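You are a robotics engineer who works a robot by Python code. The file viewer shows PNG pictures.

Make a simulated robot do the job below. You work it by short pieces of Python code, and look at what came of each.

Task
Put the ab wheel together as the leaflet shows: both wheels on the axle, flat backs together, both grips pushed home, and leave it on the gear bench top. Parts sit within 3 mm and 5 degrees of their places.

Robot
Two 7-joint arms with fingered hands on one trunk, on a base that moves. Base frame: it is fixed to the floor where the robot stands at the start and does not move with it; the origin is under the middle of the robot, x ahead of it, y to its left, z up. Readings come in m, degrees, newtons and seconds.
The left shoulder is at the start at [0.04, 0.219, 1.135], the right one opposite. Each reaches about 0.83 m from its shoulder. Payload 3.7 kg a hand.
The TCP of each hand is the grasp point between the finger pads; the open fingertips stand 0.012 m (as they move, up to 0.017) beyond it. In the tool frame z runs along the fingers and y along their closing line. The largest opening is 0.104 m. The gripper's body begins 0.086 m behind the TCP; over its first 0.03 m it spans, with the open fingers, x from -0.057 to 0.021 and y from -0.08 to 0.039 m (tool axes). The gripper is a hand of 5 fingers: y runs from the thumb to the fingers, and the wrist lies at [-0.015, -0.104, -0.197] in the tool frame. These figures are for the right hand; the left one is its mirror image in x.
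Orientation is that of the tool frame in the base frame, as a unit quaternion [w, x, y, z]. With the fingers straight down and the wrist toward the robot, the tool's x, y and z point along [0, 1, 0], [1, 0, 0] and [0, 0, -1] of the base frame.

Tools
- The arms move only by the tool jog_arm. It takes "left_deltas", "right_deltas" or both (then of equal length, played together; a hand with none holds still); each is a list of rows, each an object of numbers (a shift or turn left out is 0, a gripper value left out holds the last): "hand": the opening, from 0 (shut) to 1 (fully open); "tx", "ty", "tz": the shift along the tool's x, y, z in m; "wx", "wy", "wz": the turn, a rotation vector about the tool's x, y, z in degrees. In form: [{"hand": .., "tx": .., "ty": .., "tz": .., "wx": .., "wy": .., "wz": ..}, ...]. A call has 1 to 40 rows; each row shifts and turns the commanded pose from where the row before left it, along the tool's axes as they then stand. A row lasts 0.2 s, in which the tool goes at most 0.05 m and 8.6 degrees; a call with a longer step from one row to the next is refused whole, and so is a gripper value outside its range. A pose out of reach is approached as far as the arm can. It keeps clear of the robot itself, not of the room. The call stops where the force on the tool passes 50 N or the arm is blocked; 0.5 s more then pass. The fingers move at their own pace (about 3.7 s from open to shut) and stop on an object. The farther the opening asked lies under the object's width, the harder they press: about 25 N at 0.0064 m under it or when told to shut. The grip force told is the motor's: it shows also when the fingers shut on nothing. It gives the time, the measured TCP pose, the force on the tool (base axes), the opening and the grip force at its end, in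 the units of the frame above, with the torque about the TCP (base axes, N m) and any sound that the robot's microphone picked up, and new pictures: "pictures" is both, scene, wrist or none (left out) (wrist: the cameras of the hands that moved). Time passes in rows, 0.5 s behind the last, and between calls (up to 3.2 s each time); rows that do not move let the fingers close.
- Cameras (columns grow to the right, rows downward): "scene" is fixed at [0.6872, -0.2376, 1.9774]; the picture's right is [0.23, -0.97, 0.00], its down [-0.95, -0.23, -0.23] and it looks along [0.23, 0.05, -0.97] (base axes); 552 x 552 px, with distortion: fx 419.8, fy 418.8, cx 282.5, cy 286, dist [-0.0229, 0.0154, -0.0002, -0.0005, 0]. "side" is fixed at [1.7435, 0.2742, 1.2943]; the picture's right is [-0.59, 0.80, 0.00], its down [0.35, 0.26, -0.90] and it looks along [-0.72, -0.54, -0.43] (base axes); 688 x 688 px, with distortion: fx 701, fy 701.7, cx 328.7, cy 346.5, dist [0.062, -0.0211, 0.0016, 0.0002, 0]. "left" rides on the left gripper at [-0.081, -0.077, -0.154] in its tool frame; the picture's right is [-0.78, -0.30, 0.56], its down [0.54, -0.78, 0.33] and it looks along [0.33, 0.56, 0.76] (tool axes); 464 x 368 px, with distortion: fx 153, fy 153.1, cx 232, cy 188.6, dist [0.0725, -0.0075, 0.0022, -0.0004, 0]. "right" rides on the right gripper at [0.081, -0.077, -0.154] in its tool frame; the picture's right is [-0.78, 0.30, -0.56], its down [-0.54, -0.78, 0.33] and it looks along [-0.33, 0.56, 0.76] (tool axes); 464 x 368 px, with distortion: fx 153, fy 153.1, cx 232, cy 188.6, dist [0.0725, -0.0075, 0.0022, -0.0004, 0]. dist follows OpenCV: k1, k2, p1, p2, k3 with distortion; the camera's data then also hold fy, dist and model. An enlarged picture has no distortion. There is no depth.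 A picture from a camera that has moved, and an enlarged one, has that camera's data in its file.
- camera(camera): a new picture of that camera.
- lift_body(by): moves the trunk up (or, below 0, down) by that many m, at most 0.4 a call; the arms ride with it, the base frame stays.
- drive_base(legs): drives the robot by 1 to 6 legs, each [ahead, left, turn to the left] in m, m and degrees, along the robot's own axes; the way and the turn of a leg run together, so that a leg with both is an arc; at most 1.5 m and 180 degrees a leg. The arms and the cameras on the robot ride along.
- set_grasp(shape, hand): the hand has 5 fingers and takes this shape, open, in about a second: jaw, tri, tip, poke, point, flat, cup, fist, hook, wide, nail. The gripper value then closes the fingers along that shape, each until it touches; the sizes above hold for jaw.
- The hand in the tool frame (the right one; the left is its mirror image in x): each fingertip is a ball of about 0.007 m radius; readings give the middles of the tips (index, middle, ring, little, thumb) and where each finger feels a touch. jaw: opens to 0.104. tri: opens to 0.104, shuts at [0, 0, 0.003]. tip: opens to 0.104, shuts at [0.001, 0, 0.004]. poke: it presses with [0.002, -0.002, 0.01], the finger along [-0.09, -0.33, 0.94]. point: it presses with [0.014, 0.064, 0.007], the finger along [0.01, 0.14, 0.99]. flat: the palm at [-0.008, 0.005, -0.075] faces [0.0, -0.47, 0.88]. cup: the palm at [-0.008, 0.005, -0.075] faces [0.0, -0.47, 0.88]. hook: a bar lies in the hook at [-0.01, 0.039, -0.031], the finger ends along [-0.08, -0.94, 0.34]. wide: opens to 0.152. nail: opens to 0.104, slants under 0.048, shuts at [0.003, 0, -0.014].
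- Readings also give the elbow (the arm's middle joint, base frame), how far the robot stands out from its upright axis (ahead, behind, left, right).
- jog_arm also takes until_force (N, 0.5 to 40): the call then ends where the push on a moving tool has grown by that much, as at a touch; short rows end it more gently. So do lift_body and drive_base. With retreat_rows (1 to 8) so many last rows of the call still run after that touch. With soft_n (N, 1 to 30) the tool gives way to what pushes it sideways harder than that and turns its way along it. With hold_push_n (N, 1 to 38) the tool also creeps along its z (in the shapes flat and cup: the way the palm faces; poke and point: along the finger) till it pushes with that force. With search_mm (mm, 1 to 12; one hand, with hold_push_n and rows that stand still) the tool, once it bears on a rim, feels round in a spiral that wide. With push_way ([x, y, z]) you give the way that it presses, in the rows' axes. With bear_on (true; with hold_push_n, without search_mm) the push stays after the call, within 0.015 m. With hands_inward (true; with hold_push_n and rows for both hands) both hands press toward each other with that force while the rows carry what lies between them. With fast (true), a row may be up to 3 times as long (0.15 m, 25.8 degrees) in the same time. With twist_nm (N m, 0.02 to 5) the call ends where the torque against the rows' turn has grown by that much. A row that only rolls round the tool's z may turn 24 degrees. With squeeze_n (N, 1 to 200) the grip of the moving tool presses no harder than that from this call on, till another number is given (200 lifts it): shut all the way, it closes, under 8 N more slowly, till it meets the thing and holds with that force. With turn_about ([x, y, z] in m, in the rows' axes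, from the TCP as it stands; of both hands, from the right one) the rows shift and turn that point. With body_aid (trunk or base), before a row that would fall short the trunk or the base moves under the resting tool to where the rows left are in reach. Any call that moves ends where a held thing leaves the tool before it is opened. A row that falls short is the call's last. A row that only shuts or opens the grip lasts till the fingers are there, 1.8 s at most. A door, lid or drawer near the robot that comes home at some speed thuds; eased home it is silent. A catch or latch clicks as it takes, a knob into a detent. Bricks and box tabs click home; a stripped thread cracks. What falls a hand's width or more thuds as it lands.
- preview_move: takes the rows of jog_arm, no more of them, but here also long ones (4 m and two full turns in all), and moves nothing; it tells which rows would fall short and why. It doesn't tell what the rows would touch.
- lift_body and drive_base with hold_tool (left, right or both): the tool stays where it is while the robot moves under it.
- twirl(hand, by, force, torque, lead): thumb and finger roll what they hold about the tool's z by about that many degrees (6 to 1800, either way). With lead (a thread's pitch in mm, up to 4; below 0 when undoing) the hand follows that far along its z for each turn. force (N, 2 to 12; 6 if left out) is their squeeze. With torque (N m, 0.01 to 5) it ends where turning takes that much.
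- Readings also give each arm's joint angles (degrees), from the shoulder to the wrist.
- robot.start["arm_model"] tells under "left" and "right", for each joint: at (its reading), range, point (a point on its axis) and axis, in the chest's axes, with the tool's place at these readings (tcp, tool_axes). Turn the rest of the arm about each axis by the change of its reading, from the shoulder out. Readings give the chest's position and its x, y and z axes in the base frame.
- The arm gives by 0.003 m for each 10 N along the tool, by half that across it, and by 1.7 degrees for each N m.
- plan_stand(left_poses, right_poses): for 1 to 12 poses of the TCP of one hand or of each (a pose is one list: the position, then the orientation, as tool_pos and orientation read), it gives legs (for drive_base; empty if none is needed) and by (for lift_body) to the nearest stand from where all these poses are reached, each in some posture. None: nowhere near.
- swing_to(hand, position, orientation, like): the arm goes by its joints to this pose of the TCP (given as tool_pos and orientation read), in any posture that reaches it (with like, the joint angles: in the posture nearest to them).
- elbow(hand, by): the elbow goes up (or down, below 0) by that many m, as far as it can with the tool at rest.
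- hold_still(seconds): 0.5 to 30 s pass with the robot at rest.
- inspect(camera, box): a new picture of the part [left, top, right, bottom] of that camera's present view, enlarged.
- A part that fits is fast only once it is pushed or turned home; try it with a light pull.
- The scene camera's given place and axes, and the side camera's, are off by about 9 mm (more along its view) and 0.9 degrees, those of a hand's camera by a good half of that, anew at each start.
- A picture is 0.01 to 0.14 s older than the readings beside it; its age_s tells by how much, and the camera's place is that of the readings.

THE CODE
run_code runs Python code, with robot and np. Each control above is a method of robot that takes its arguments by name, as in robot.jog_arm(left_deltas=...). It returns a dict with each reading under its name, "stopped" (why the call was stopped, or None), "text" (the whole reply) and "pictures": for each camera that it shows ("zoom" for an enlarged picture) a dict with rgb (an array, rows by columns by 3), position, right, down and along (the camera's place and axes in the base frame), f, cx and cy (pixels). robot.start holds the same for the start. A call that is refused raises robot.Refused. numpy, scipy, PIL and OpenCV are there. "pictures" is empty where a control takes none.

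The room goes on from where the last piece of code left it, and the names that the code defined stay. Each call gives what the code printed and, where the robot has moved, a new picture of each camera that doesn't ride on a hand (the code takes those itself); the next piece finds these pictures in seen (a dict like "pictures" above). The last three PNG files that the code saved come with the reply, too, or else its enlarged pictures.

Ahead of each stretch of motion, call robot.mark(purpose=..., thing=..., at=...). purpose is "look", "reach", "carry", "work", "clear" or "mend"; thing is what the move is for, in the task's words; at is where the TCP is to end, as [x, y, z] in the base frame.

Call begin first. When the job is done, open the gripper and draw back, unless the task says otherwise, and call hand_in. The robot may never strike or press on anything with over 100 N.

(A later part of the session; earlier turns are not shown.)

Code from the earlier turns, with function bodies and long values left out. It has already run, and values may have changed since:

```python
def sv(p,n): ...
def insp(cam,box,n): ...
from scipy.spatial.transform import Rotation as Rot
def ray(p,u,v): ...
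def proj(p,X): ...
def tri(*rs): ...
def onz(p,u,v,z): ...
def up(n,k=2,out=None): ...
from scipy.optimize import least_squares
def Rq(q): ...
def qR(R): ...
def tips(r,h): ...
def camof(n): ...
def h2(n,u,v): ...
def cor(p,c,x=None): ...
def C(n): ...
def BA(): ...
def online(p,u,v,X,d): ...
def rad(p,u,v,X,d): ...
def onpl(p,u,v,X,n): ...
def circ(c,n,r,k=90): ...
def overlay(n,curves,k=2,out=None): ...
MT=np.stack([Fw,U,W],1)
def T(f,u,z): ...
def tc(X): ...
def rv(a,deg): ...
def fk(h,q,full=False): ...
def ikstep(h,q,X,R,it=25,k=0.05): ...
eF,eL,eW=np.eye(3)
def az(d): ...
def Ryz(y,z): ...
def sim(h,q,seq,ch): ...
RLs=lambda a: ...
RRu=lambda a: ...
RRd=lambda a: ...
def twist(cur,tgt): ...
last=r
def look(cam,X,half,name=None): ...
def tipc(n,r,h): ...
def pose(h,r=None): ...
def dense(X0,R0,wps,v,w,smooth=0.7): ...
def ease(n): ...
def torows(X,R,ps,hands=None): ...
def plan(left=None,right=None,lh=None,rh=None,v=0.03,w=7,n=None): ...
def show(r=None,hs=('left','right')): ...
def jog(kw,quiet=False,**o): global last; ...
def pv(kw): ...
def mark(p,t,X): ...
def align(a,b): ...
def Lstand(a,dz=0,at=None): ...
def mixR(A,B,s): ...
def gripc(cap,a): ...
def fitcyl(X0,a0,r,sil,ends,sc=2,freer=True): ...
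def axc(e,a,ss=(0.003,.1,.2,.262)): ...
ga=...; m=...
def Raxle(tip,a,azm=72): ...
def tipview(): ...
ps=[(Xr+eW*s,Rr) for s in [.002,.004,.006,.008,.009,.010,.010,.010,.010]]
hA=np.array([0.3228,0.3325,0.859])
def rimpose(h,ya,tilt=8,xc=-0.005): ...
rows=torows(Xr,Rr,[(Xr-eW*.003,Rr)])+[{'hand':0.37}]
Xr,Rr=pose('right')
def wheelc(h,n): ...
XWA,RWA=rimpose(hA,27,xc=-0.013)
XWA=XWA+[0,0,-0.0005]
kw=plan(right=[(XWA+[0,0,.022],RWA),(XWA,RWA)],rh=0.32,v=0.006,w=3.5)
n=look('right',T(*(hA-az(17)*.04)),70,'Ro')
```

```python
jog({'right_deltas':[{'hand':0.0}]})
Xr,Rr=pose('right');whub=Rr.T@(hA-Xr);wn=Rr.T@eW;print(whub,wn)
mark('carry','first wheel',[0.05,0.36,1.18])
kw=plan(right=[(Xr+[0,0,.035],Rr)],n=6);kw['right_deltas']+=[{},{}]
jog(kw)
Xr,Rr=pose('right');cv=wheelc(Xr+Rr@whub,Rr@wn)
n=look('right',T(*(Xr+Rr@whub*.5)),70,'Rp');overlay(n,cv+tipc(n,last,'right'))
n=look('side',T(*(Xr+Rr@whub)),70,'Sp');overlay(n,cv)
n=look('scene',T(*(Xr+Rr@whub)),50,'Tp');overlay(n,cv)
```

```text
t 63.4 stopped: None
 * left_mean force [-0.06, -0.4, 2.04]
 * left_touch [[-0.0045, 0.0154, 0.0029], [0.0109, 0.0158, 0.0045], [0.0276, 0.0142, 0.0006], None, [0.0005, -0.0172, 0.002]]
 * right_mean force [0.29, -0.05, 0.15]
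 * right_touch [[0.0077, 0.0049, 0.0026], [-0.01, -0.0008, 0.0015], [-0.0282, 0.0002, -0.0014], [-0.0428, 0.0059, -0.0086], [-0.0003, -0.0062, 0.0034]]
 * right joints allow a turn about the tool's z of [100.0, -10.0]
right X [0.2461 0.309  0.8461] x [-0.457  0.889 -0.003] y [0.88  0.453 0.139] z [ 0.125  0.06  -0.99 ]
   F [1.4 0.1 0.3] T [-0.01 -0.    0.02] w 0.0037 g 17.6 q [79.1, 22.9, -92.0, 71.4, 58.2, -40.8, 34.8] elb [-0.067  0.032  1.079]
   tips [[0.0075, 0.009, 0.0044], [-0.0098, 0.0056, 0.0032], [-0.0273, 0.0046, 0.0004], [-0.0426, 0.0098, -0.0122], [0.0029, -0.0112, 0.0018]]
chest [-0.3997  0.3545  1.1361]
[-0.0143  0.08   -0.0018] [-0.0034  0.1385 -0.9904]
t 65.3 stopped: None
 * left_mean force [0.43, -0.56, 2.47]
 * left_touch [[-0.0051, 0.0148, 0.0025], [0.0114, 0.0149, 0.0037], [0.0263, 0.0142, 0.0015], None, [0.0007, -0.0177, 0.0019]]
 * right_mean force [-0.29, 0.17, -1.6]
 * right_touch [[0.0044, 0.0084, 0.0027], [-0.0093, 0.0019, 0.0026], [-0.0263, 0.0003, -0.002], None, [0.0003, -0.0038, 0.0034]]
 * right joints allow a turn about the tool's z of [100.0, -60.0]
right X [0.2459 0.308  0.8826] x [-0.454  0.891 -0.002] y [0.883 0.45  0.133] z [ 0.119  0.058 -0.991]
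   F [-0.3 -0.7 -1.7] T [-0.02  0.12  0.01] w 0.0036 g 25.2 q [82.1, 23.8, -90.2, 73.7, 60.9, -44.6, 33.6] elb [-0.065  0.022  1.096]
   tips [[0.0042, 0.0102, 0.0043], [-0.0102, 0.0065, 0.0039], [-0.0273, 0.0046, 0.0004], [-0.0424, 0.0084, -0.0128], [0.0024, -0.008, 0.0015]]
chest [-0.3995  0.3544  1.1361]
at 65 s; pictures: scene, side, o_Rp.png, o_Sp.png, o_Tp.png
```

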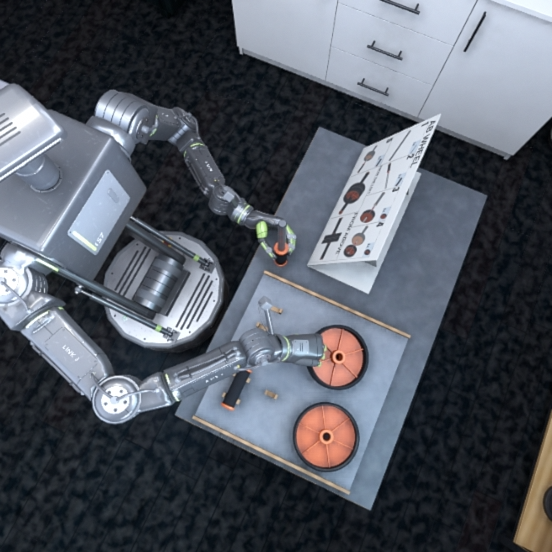

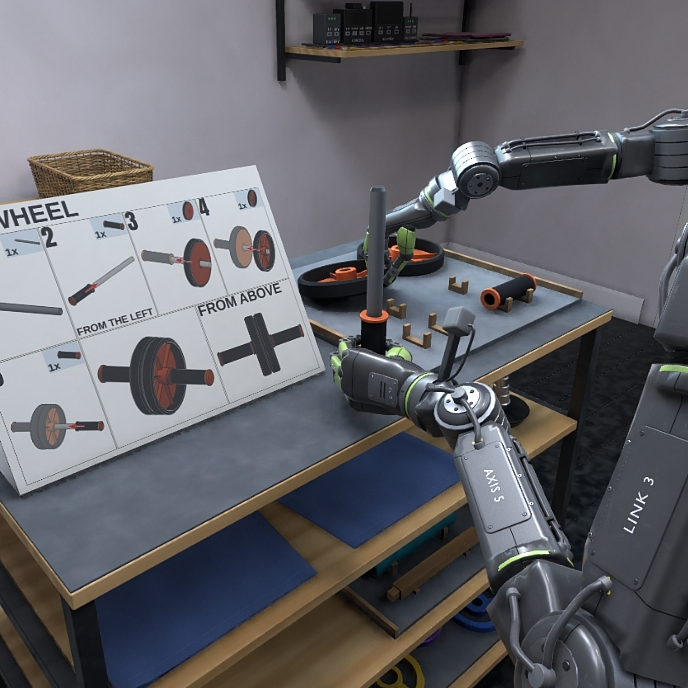

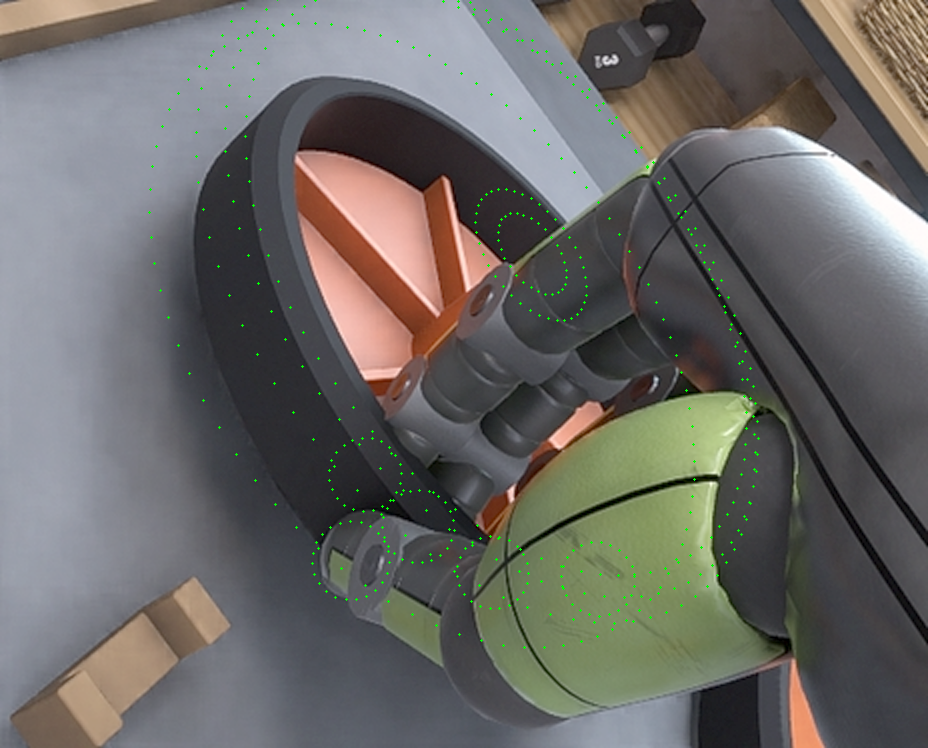

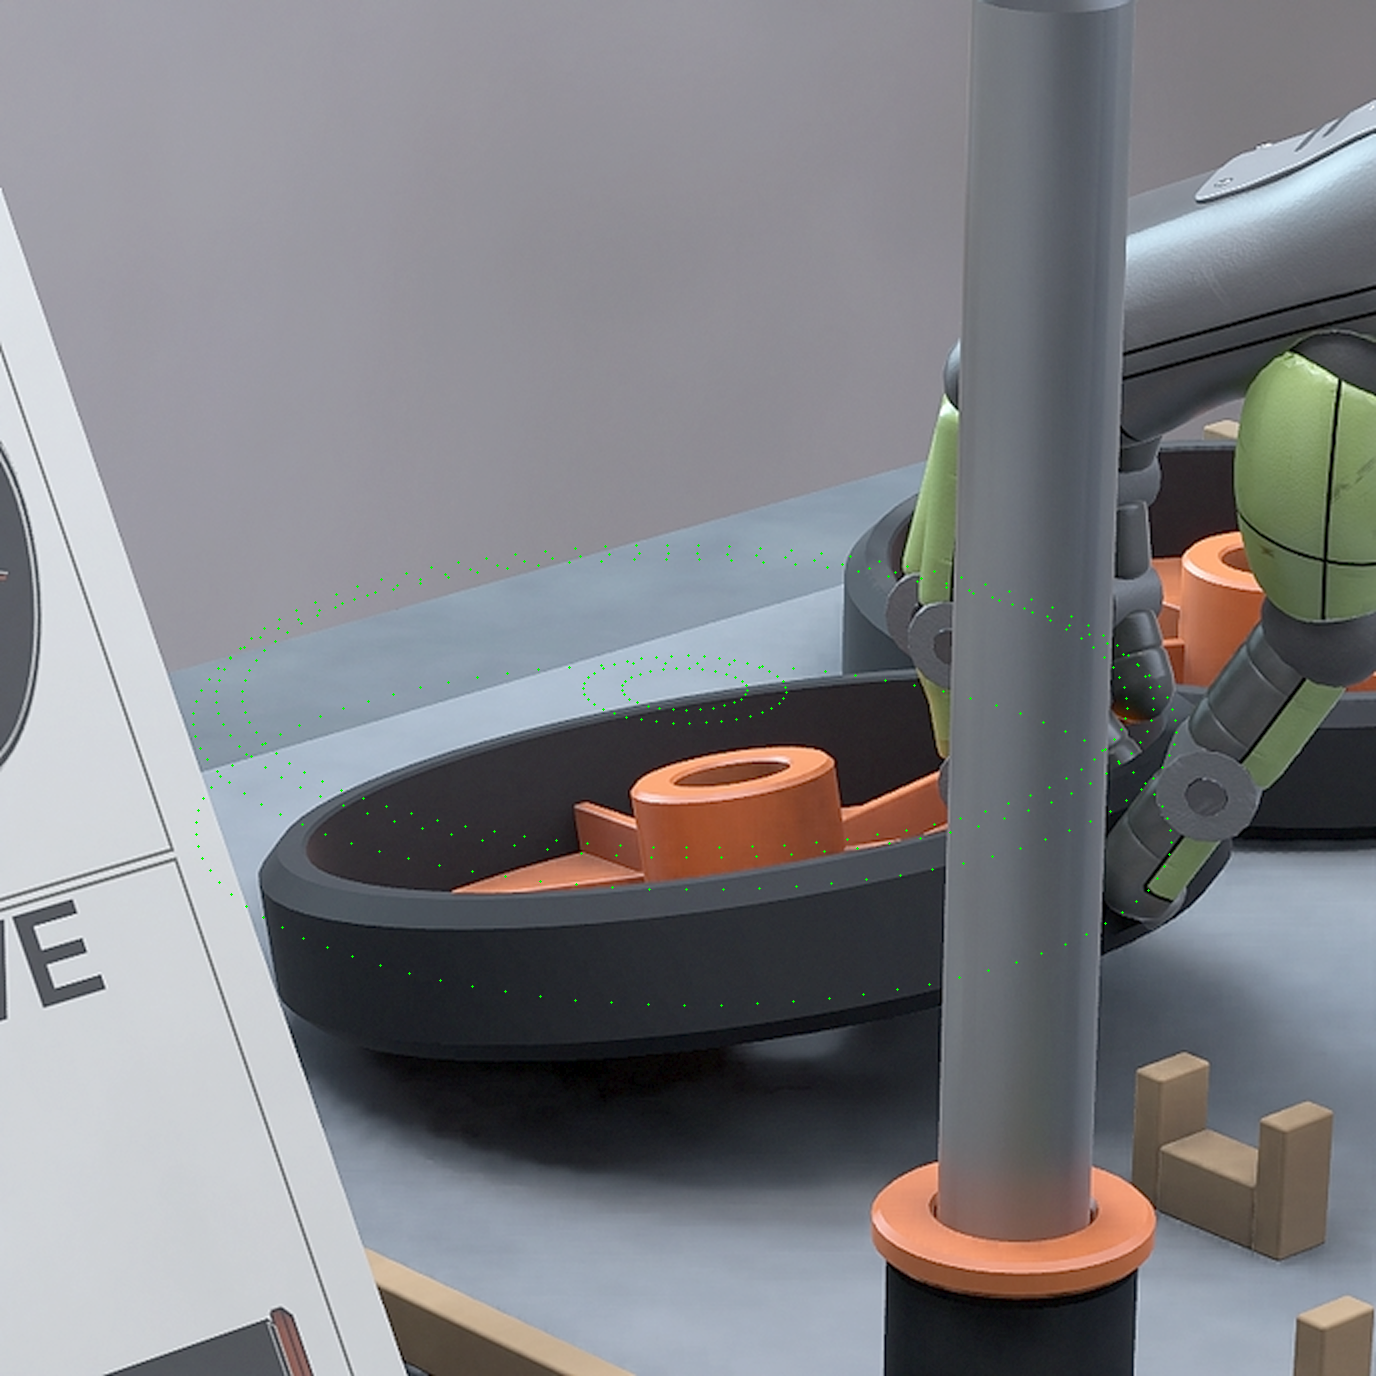

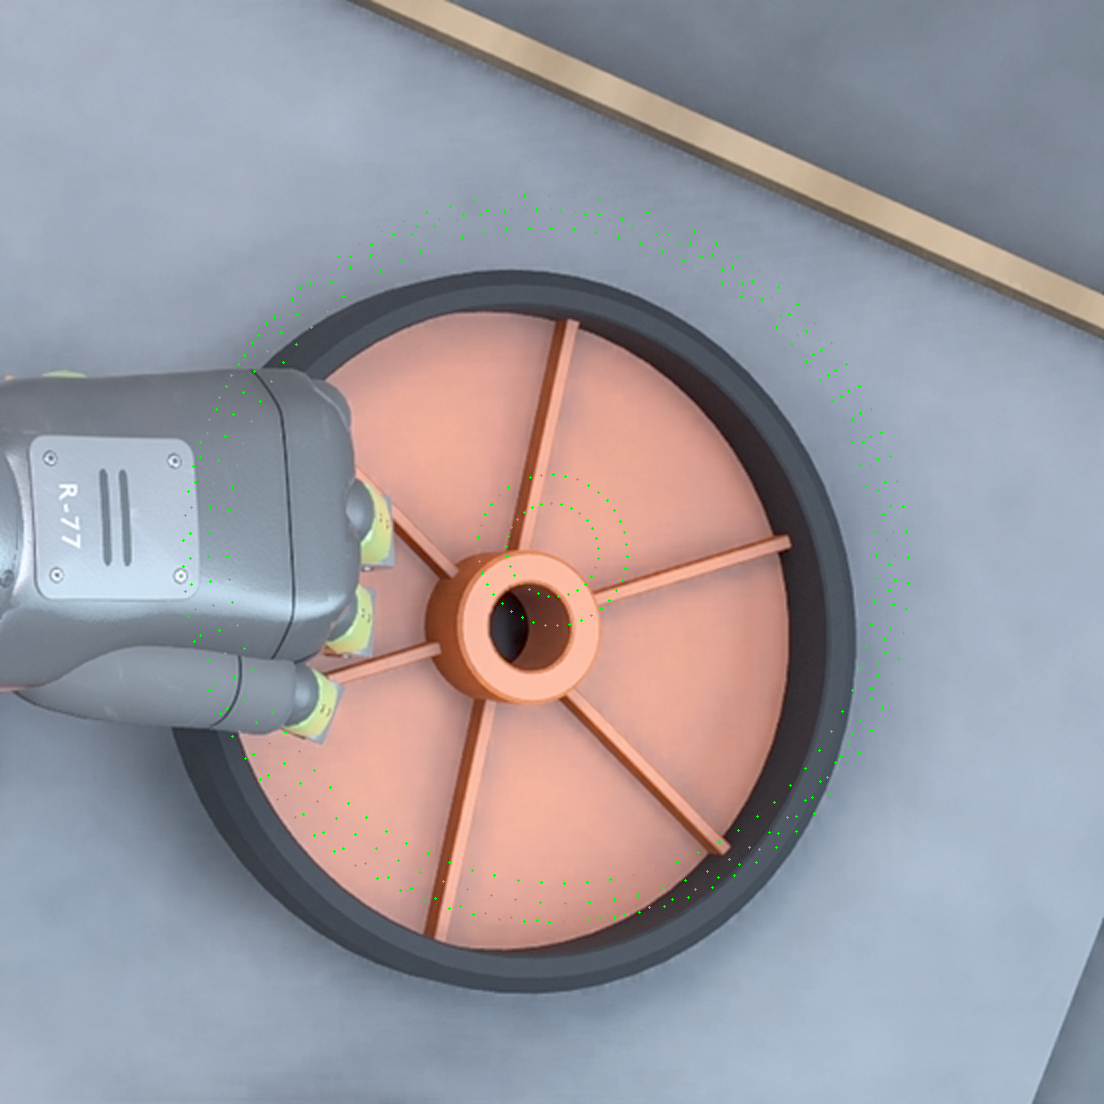

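```python
def fitwheel(h0,n0,ctr,rim,sc=2):
    h0=np.array(h0,float);n0=np.array(n0,float);b1=np.cross(n0,[.3,.5,.8]);b1/=np.linalg.norm(b1);b2=np.cross(n0,b1)
    ps={o[0]:C(o[0]) for o in ctr+rim}
    def mk(x):
        a=n0+x[3]*b1+x[4]*b2;return h0+x[:3],a/np.linalg.norm(a)
    def res(x):
        h,n=mk(x);out=[]
        for k,u,v,s in ctr:
            p=ps[k];mm=1000*((T(*h)-p['position'])@p['along'])/p['f']
            out+=list((proj(p,T(*(h-n*s)))[0]-((np.array([u,v])+.5)/sc-.5))*mm*1.5)
        for k,u,v,r,s in rim:
            p=ps[k];mm=1000*((T(*h)-p['position'])@p['along'])/p['f']
            c=proj(p,circ(T(*(h-n*s)),MT@n,r,240));q=(np.array([u,v])+.5)/sc-.5
            A=c[:-1];B=c[1:]-A;t=np.clip(((q-A)*B).sum(1)/(B*B).sum(1),0,1);D=q-A-B*t[:,None];i=np.argmin((D*D).sum(1))
            out.append((B[i,0]*D[i,1]-B[i,1]*D[i,0])/np.linalg.norm(B[i])*mm)
        return np.r_[out,x[:3]*10,x[3:]*.5]
    s=least_squares(res,np.zeros(5),x_scale=0.01,loss='soft_l1');h,n=mk(s.x)
    print('wheel',h,n,res(s.x)[:-5].round(1));return h,n
h,n=fitwheel(Xr+Rr@whub,Rr@wn,[('Sp',732,773,0),('Tp',530,625,0)],[('Sp',600,927,.0845,.0045),('Sp',900,874,.0845,.0045),('Sp',260,878,.0845,.0045),('Sp',700,1033,.0845,.0245),('Tp',856,630,.0845,.0045),('Tp',520,270,.0845,.0045),('Tp',530,993,.0845,.0045)])
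whub=Rr.T@(h-Xr);wn=Rr.T@n;print(whub,wn,'lowest',h[2]-.0285*n[2]-.0805*np.hypot(n[0],n[1]))
Xl,Rl=pose('left')
n_=look('scene',T(*(Xl+[0,0,.08])),46,'Tq');overlay(n_,[])
n_=look('side',T(*(m+[0,0,.07])),100,'Sq');overlay(n_,[])
```

```text
wheel [0.3271 0.3154 0.8748] [0.2186 0.0327 0.9753] [-0.2 -0.2  0.2  0.2  0.3 -0.4  0.  -0.   0.6  0.2  0.5]
[-0.0302  0.074   0.0178] [-0.0724  0.3372 -0.9387] lowest 0.82923199968108
at 65 s; pictures: o_Tq.png, o_Sq.png
```

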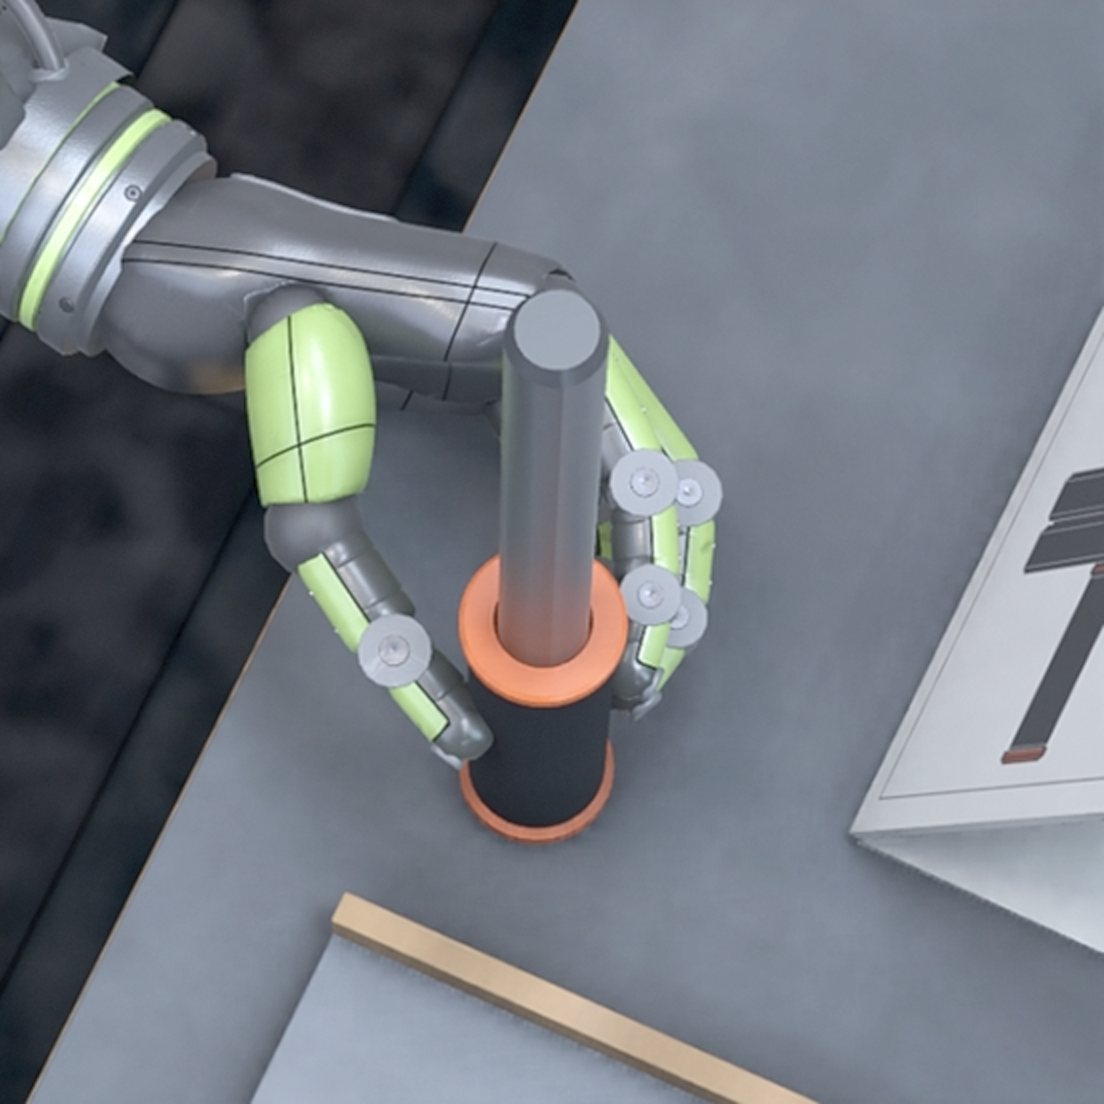

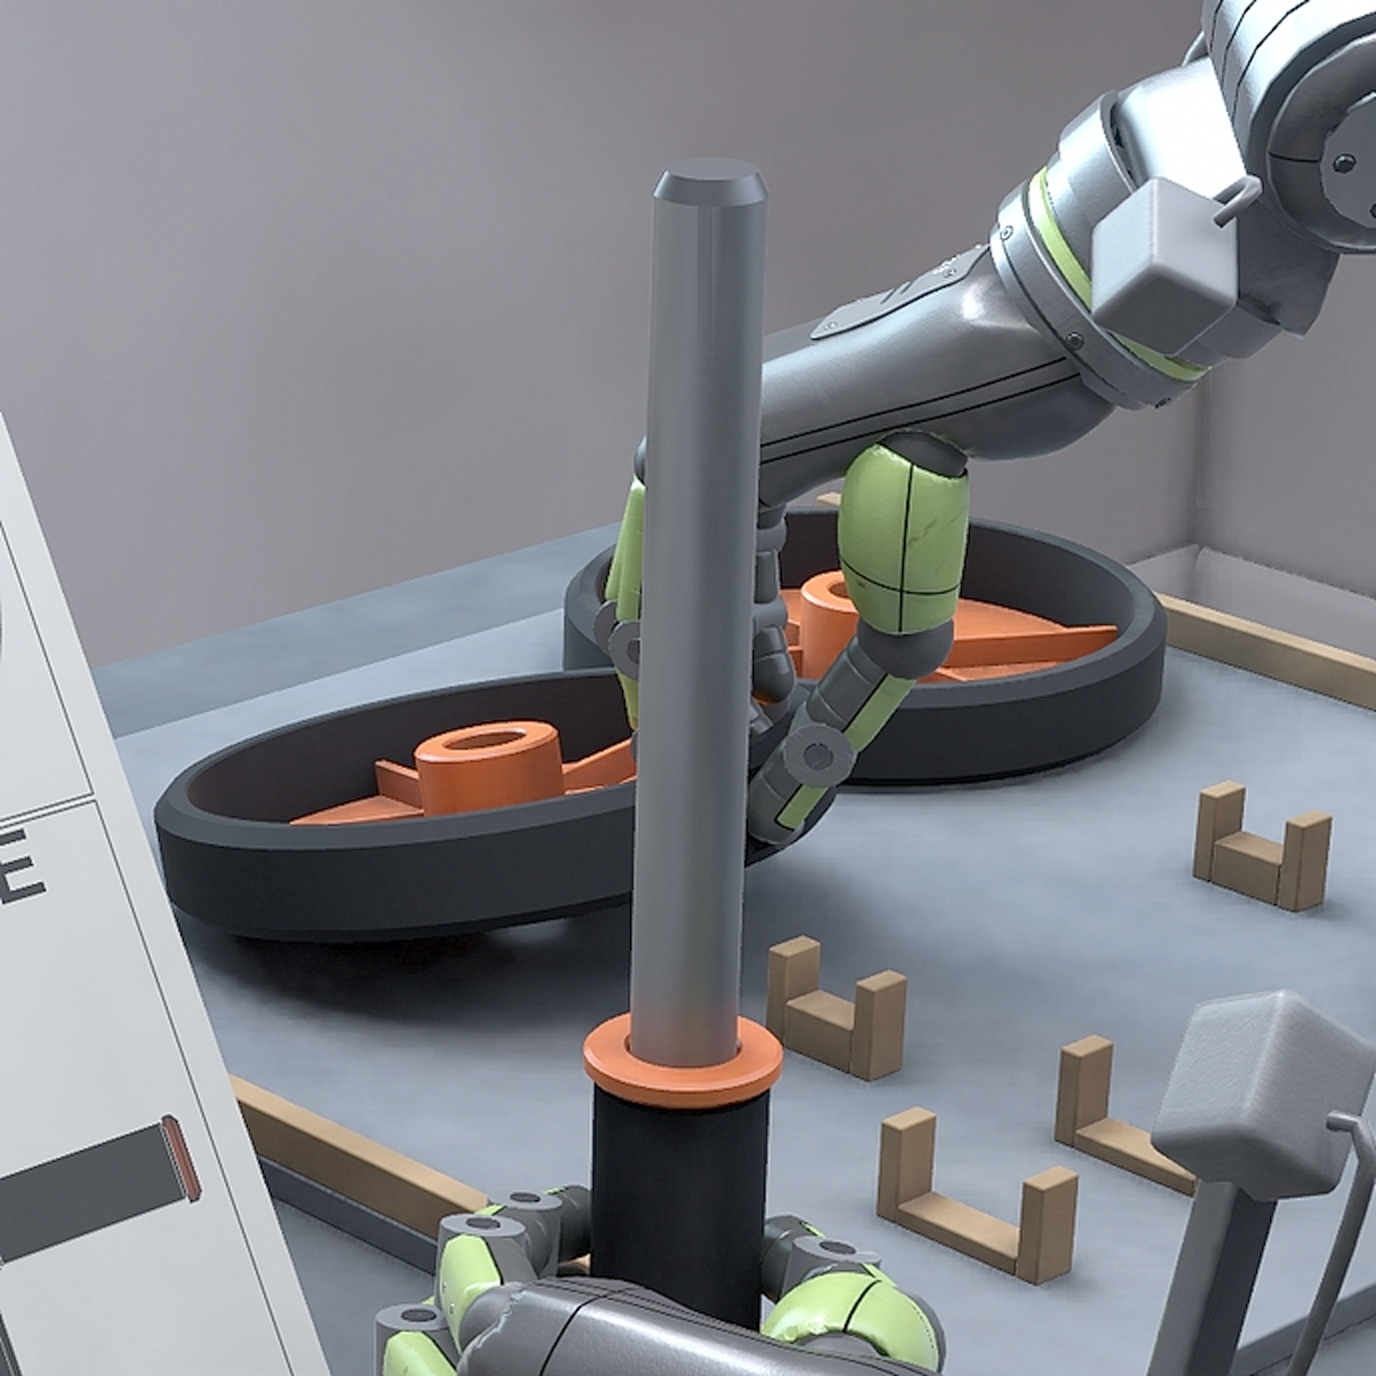

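```python
m,ga=fitcyl(m,ga,.0165,[],[('Sq',712,169,.1625),('Tq',556,329,.1625),('Sq',684,1048,0),('Tq',543,624,0),('Tq',537,766,-.1055)])
gax=Rl.T@ga;gcap=Rl.T@(m-ga*.1108-Xl);print(gax,gcap)
kw=plan(right=[(Xr+[-.005,-.012,.04],Rr)],n=5);kw['right_deltas']+=[{},{}]
jog(kw)
Xr,Rr=pose('right');cv=wheelc(Xr+Rr@whub,Rr@wn)
n=look('side',T(*(Xr+Rr@whub)),70,'Sp');overlay(n,cv)
n=look('scene',T(*(Xr+Rr@whub)),50,'Tp');overlay(n,cv)
```

```text
fit [0.0723 0.5059 0.9313] [0.0018 0.008  1.    ] r 0.0165 res [-0.5 -0.6  0.4  0.1  0.5  0.2  0.6  0.5  0.1 -0.9 -0.2  0.1  0.3  0.1 -0. ]
[-0.9889  0.0133 -0.1483] [ 0.066  -0.0039  0.0105]
t 66.8 stopped: None
 * left_mean force [0.0, -0.13, 1.72]
 * left_touch [[-0.0056, 0.0147, 0.0012], [0.0111, 0.0143, 0.0038], [0.0267, 0.0144, 0.0006], None, [0.0, -0.0169, 0.0024]]
 * right_mean force [-0.16, 0.11, -1.92]
 * right_touch [[0.0053, 0.0078, 0.0033], [-0.0108, 0.0016, 0.0014], [-0.0256, 0.0003, -0.0006], None, [-0.0004, -0.0054, 0.0034]]
 * right joints allow a turn about the tool's z of [110.0, -70.0]
right X [0.2414 0.2952 0.9226] x [-0.454  0.891 -0.   ] y [0.883 0.45  0.133] z [ 0.119  0.06  -0.991]
   F [ 0.2  0.6 -1.8] T [0.   0.13 0.01] w 0.0035 g 25.0 q [86.8, 26.8, -90.2, 77.4, 65.2, -47.7, 32.6] elb [-0.069  0.008  1.119]
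   tips [[0.004, 0.0108, 0.0036], [-0.0122, 0.0062, 0.0038], [-0.0273, 0.0046, 0.0004], [-0.0424, 0.0084, -0.0128], [0.0006, -0.0092, 0.0025]]
chest [-0.4005  0.354   1.1343]
at 67 s; pictures: scene, side, o_Sp.png, o_Tp.png
```

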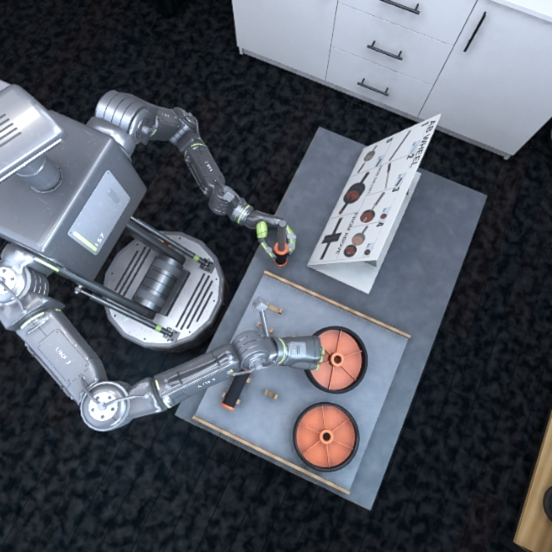

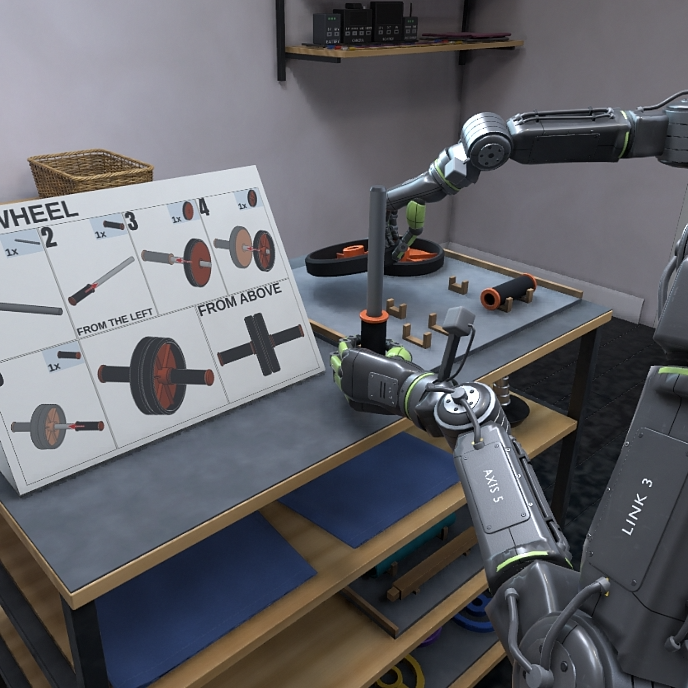

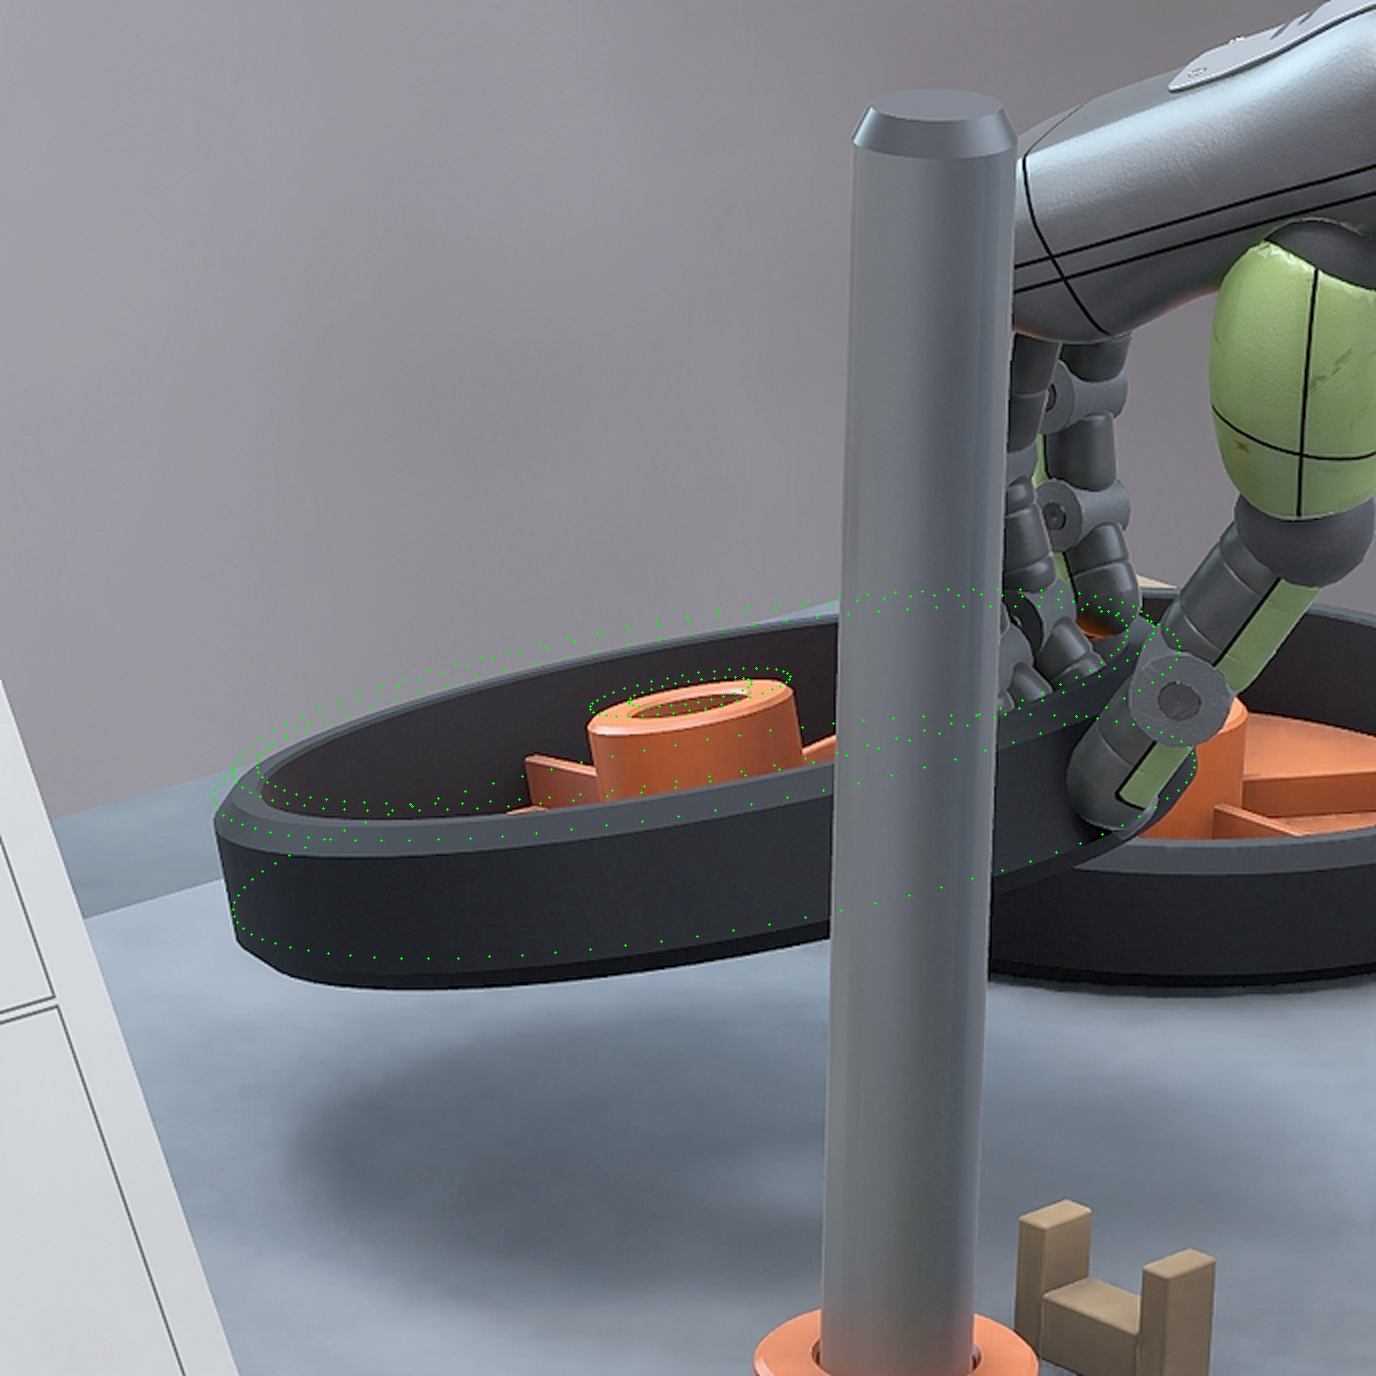

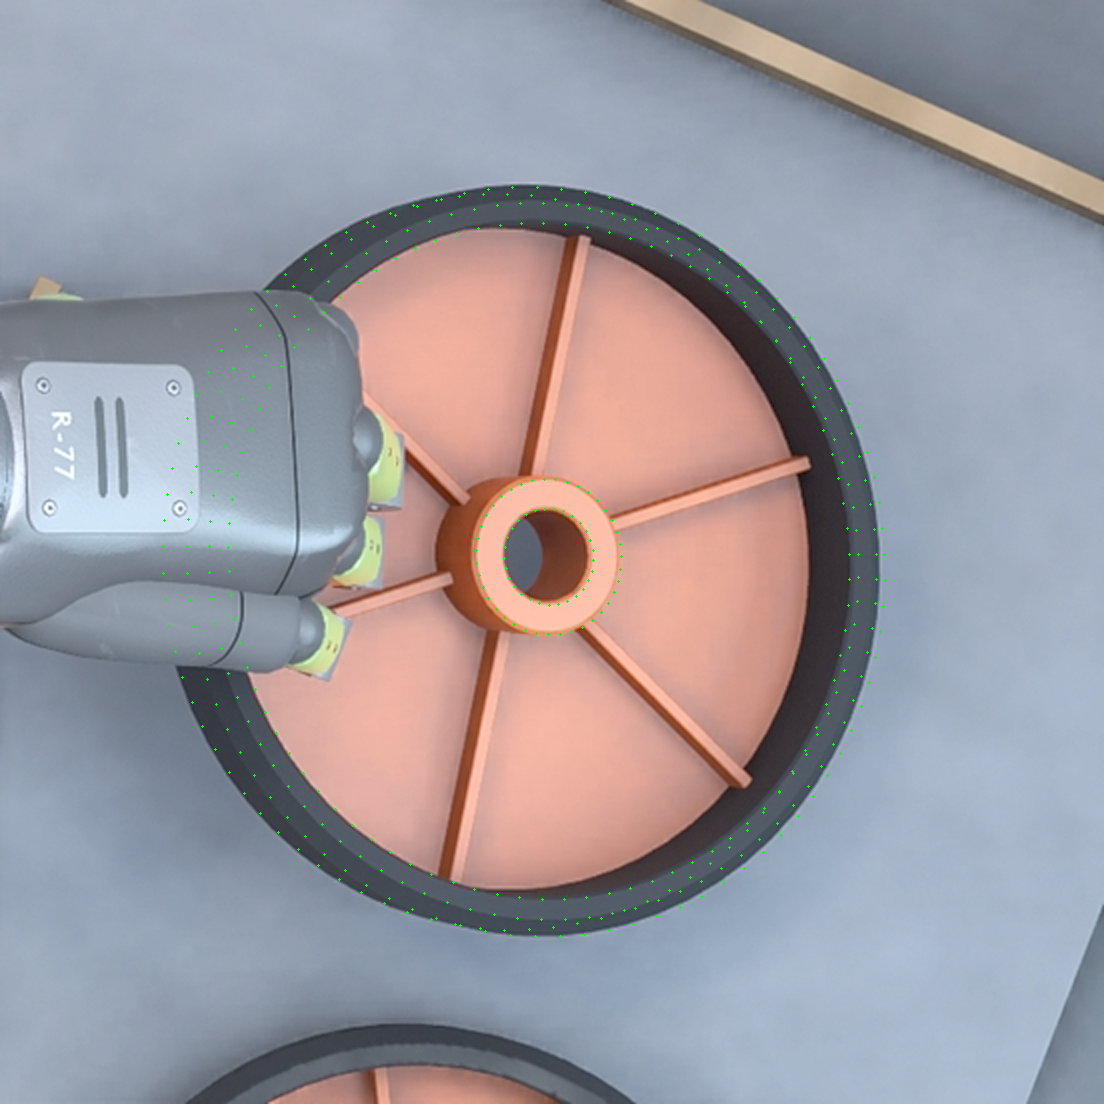

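```python
def handS(h,w):
    yt=w/2+.008;S_=[]
    for x in (.007,-.011,-.028,-.044):
        dz=-.014 if x<-.04 else 0
        S_+=[(x,yt,.003+dz,.008),(x,yt+.012,-.018+dz,.009),(x,(yt+.045)/2+.003,-.04+dz/2,.011),(x,.028,-.06,.011),(x,.023,-.08,.013)]
    S_+=[(0,-yt,.003,.009),(0,-yt-.012,-.02,.01),(0,-(yt+.06)/2,-.05,.013),(.003,-.04,-.08,.017)]
    for x in (.003,-.018,-.038):
        for s in (0,.5,1): S_.append((x,.012-.062*s,-.09-.035*s,.02))
    S_+=[(-.015,-.062,-.142,.038),(-.015,-.104,-.197,.052),(.088,-.085,-.165,.03),(.05,-.078,-.158,.014)]
    S_=np.array(S_)
    if h=='left': S_[:,0]*=-1
    return S_
def rodS(c,a,s0,s1,r): return np.array([np.r_[c+a*s,r] for s in np.arange(s0+r*.6,s1-r*.5,r*.6)])
def wheelS(h,n): return np.array([np.r_[p,.0143] for r,k in ((.071,36),(.048,22),(.026,12)) for p in circ(h-n*.0143,n,r,k)])
def xf(S_,X,R): return np.c_[S_[:,:3]@R.T+X,S_[:,3]]
def gap(A,B): return float((np.linalg.norm(A[:,None,:3]-B[None,:,:3],axis=2)-A[:,None,3]-B[None,:,3]).min())
LEAF=np.array([(.148+.152*s,u,.82+.265*s,.003) for s in np.linspace(0,1,20) for u in np.arange(.518,.95,.02)])
def play(kw,h):
    X,R=pose(h);out=[]
    for r in kw.get(h+'_deltas',[{}]*len(list(kw.values())[0])):
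        X=X+R@np.array([r.get(k,0) for k in('tx','ty','tz')]);R=R@Rot.from_rotvec(np.radians([r.get(k,0) for k in('wx','wy','wz')])).as_matrix();out.append((X,R))
    return out
def check(kw,SL,SR):
    g=[];lf=[];zl=[];zr=[]
    for (Xa,Ra),(Xb,Rb) in zip(play(kw,'left'),play(kw,'right')):
        A=xf(SL,Xa,Ra);B=xf(SR,Xb,Rb);g.append(gap(A,B));lf.append(min(gap(A,LEAF),gap(B,LEAF)));zl.append((A[:,2]-A[:,3]).min());zr.append((B[:,2]-B[:,3]).min())
    for k,v in (('gap',g),('leaf',lf),('zl',zl),('zr',zr)): print(k,np.round(np.array(v)*1000).astype(int))
SL=np.vstack([handS('left',.03),rodS(gcap,gax,0,.111,.019),rodS(gcap,gax,.11,.2735,.01)])
al=50;dT=np.cos(np.radians(al))*az(20)+np.sin(np.radians(al))*eW;RT=align(eW,dT)
RLt=RT@Lstand(-60)[1];XLt=np.array([0.055,0.375,1.02])
mT=XLt+RLt@(gcap+gax*.1108);tipT=mT+dT*.1625
wn2=np.array([-.03,.10,-.99]);wn2/=np.linalg.norm(wn2);wh2=np.array([-.022,.078,-.002])
def Rwheel(hub,n,ydir,wh,wn_):
    R=Ryz(ydir,-n);R=align(R@wn_,n)@R;return np.array(hub)-R@wh,R
ydir=RT@az(78)
XRt,RRt=Rwheel(tipT+dT*.05,-dT,ydir,wh2,wn2)
XRe,RRe=Rwheel(mT,-dT,ydir,wh2,wn2)
print(tipT,XRt,XRe,'end gap hands',gap(xf(SL,XLt,RLt),xf(handS('right',.03),XRe,RRe)),gap(xf(SL,XLt,RLt),xf(handS('right',.03),XRe-dT*.03,RRe)))
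Xl,Rl=pose('left');Xr,Rr=pose('right')
kw=plan(left=[(Xl+[0,-.005,.035],Rl),([.05,.46,.975],mixR(Rl,RLt,.35)),(XLt,RLt)],
        right=[(Xr+[0,-.005,.07],mixR(Rr,RRt,.2)),([.245,.30,1.13],mixR(Rr,RRt,.6)),(XRt,RRt)],v=.02,w=5.5)
SR=np.vstack([handS('right',.005),wheelS(whub,wn),wheelS(wh2,wn2)])
check(kw,SL,SR);pv(kw)
ch=tc(last['chest position'])
sim('left',last['left_joint angles'],[('thr',XLt,RLt)],ch);sim('right',last['right_joint angles'],[('thr',XRt,RRt),('end',XRe,RRe),('out',XRe-dT*.035,RRe)],ch)
```

```text
[0.178  0.4186 1.1799] [0.2247 0.3535 1.2407] [0.0964 0.3068 1.0779] end gap hands 0.01126927933145536 0.012390908760982944
gap [144 141 137 134 131 130 130 131 131 131 131 129 126 124 123 124 125 124 119 114 108 100  92  84  76  68  59  50  43  39  36  35]
leaf [ 56  57  58  61  64  67  72  78  84  92 100  98  93  89  86  84  83  83  84  85  86  87  88  89  91  92  94  96  98 100 101 102]
zl [814 818 824 832 839 845 851 857 863 869 875 880 886 891 896 901 905 910 914 919 923 927 932 936 940 944 948 952 955 958 960 960]
zr [ 874  885  901  917  931  943  954  965  977  988  999 1010 1008 1004 1001  998  996  995  994  995  996  999 1003 1008 1015 1023 1033 1044 1056
 1068 1075 1077]
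32 rows: every row is in reach
thr      [ 29  11 -23 134  26 -96 126] turn 42 err 0.0 0.0 end 0.0 elb [-0.2   0.63  0.87] wr [-0.1   0.51  1.12]
thr      [ 68  29 -55  90 -38   8 -36] turn 159 err 0.0 0.0 end 0.0 elb [-0.09 -0.    1.04] wr [0.09 0.2  1.15]
end      [ 23  35 -34 115 -44  13 -54] turn 0 err 0.0 0.0 end 0.0 elb [-0.24 -0.03  0.9 ] wr [-0.03  0.15  0.98]
out      [ 14  33 -30 117 -43  17 -59] turn 0 err 0.0 0.0 end 0.0 elb [-0.28 -0.03  0.88] wr [-0.06  0.14  0.96]
at 67 s; pictures: scene, side
```

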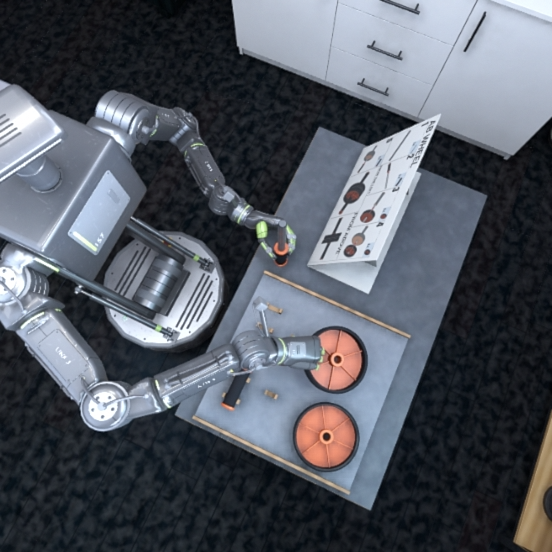

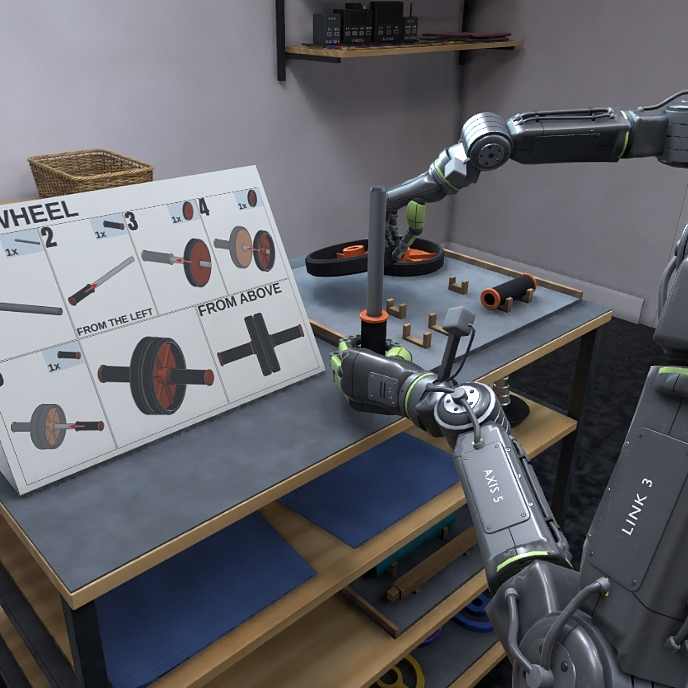

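```python
XLt=np.array([0.09,0.37,1.0]);mT=XLt+RLt@(gcap+gax*.1108);tipT=mT+dT*.1625
ydir=RT@az(92)
XRt,RRt=Rwheel(tipT+dT*.05,-dT,ydir,wh2,wn2)
XRe,RRe=Rwheel(mT,-dT,ydir,wh2,wn2)
print('end gap hands',gap(xf(SL,XLt,RLt),xf(handS('right',.03),XRe,RRe)),gap(xf(SL,XLt,RLt),xf(handS('right',.03),XRe-dT*.03,RRe)))
sim('left',last['left_joint angles'],[('thr',XLt,RLt)],ch);sim('right',last['right_joint angles'],[('thr',XRt,RRt),('end',XRe,RRe),('out',XRe-dT*.035,RRe)],ch)
kw=plan(left=[(Xl+[0,-.005,.035],Rl),([.075,.46,.965],mixR(Rl,RLt,.35)),(XLt,RLt)],
        right=[(Xr+[0,-.005,.07],mixR(Rr,RRt,.2)),([.26,.29,1.12],mixR(Rr,RRt,.6)),(XRt,RRt)],v=.02,w=5.5)
check(kw,SL,SR)
if pv(kw):
    mark('carry','first wheel',XRt);jog(kw)
    Xl,Rl=pose('left');Xr,Rr=pose('right')
def asmc(cap,a): return gripc(cap,a)+[circ(T(*(cap+a*.2733)),MT@a,.0079,30)]
def wheelb(h,n): return wheelc(h,n)+[circ(T(*(h-n*.029)),MT@n,.0108,30)]
cv=wheelb(Xr+Rr@wh2,Rr@wn2)+asmc(Xl+Rl@gcap,Rl@gax)
n=look('side',T(*(tipT-dT*.02)),115,'Sr');overlay(n,cv)
n=look('scene',T(*(tipT-dT*.02)),75,'Tr');overlay(n,cv)
n=look('right',T(*(tipT)),80,'Rr');overlay(n,cv)
```

```text
end gap hands 0.014281811082407277 0.014908921509521333
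thr      [ 28  10 -22 126  25 -89 122] turn 42 err 0.0 0.0 end 0.0 elb [-0.2   0.62  0.87] wr [-0.06  0.5   1.1 ]
thr      [ 59  11 -31  66 -42  38 -42] turn 155 err 0.0 0.0 end 0.0 elb [-0.08  0.08  0.99] wr [0.17 0.19 1.1 ]
end      [ 26  24 -29  93 -31  38 -61] turn 0 err 0.0 0.0 end 0.0 elb [-0.22  0.01  0.88] wr [0.04 0.14 0.93]
out      [ 21  26 -28  94 -29  40 -65] turn 0 err 0.0 0.0 end 0.0 elb [-0.24  0.01  0.87] wr [0.02 0.14 0.91]
gap [144 142 139 136 134 134 134 136 137 137 137 133 130 126 124 124 125 128 124 121 116 104  92  82  71  62  56  50  48  41  36  35]
leaf [56 57 58 61 63 67 70 75 79 85 90 94 97 94 93 93 93 94 95 96 96 96 94 93 91 88 86 84 81 79 78 78]
zl [814 818 824 831 837 844 849 855 861 866 872 877 882 886 890 894 898 902 905 909 912 916 919 923 926 929 932 935 937 939 940 940]
zr [ 875  886  903  921  935  948  959  971  982  993 1004 1005 1000  995  990  986  982  978  975  973  972  972  974  976  980  985  992  999 1009
 1017 1023 1024]
32 rows: every row is in reach
t 73.6 stopped: None
 * left_touch [[-0.0039, 0.0164, 0.0018], [0.011, 0.0149, 0.0035], [0.0268, 0.0125, 0.0013], None, [0.0006, -0.0176, 0.0018]]
 * right_touch [[0.006, 0.0016, 0.0025], [-0.012, 0.0011, 0.0041], [-0.0287, 0.0051, -0.0001], [-0.0397, 0.0076, -0.0061], [-0.0025, -0.0069, 0.0023]]
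 * left joints allow a turn about the tool's z of [360.0, -70.0]
 * right joints allow a turn about the tool's z of [50.0, -20.0]
left X [0.0905 0.3696 0.9969] x [-0.659 -0.079 -0.748] y [ 0.657  0.422 -0.624] z [ 0.365 -0.903 -0.227]
   F [ 0.2 -0.7 -2.3] T [ 0.02  0.11 -0.05] w 0.023 g 24.7 q [35.4, 24.2, -33.7, 126.9, 31.1, -81.2, 136.8] elb [-0.174  0.69   0.905]
   tips [[-0.0059, 0.0186, 0.0046], [0.0109, 0.0189, 0.0036], [0.027, 0.0183, 0.0003], [0.0431, 0.0162, -0.012], [-0.0009, -0.0208, 0.003]]
right X [0.2734 0.3492 1.209 ] x [ 0.812 -0.032 -0.583] y [-0.16   0.948 -0.274] z [0.562 0.316 0.765]
   F [ 0.1 -0.3 -2.4] T [-0.16 -0.02  0.  ] w 0.0023 g 25.5 q [93.6, 25.3, -104.6, 67.3, -115.7, -45.2, 78.2] elb [-0.066  0.016  1.149]
   tips [[0.0055, 0.0055, 0.003], [-0.0109, 0.0058, 0.0042], [-0.028, 0.0091, -0.0014], [-0.044, 0.0056, -0.0128], [-0.0014, -0.0126, 0.0033]]
chest [-0.397   0.3531  1.1354]
at 74 s; pictures: scene, side, o_Sr.png, o_Tr.png, o_Rr.png
```

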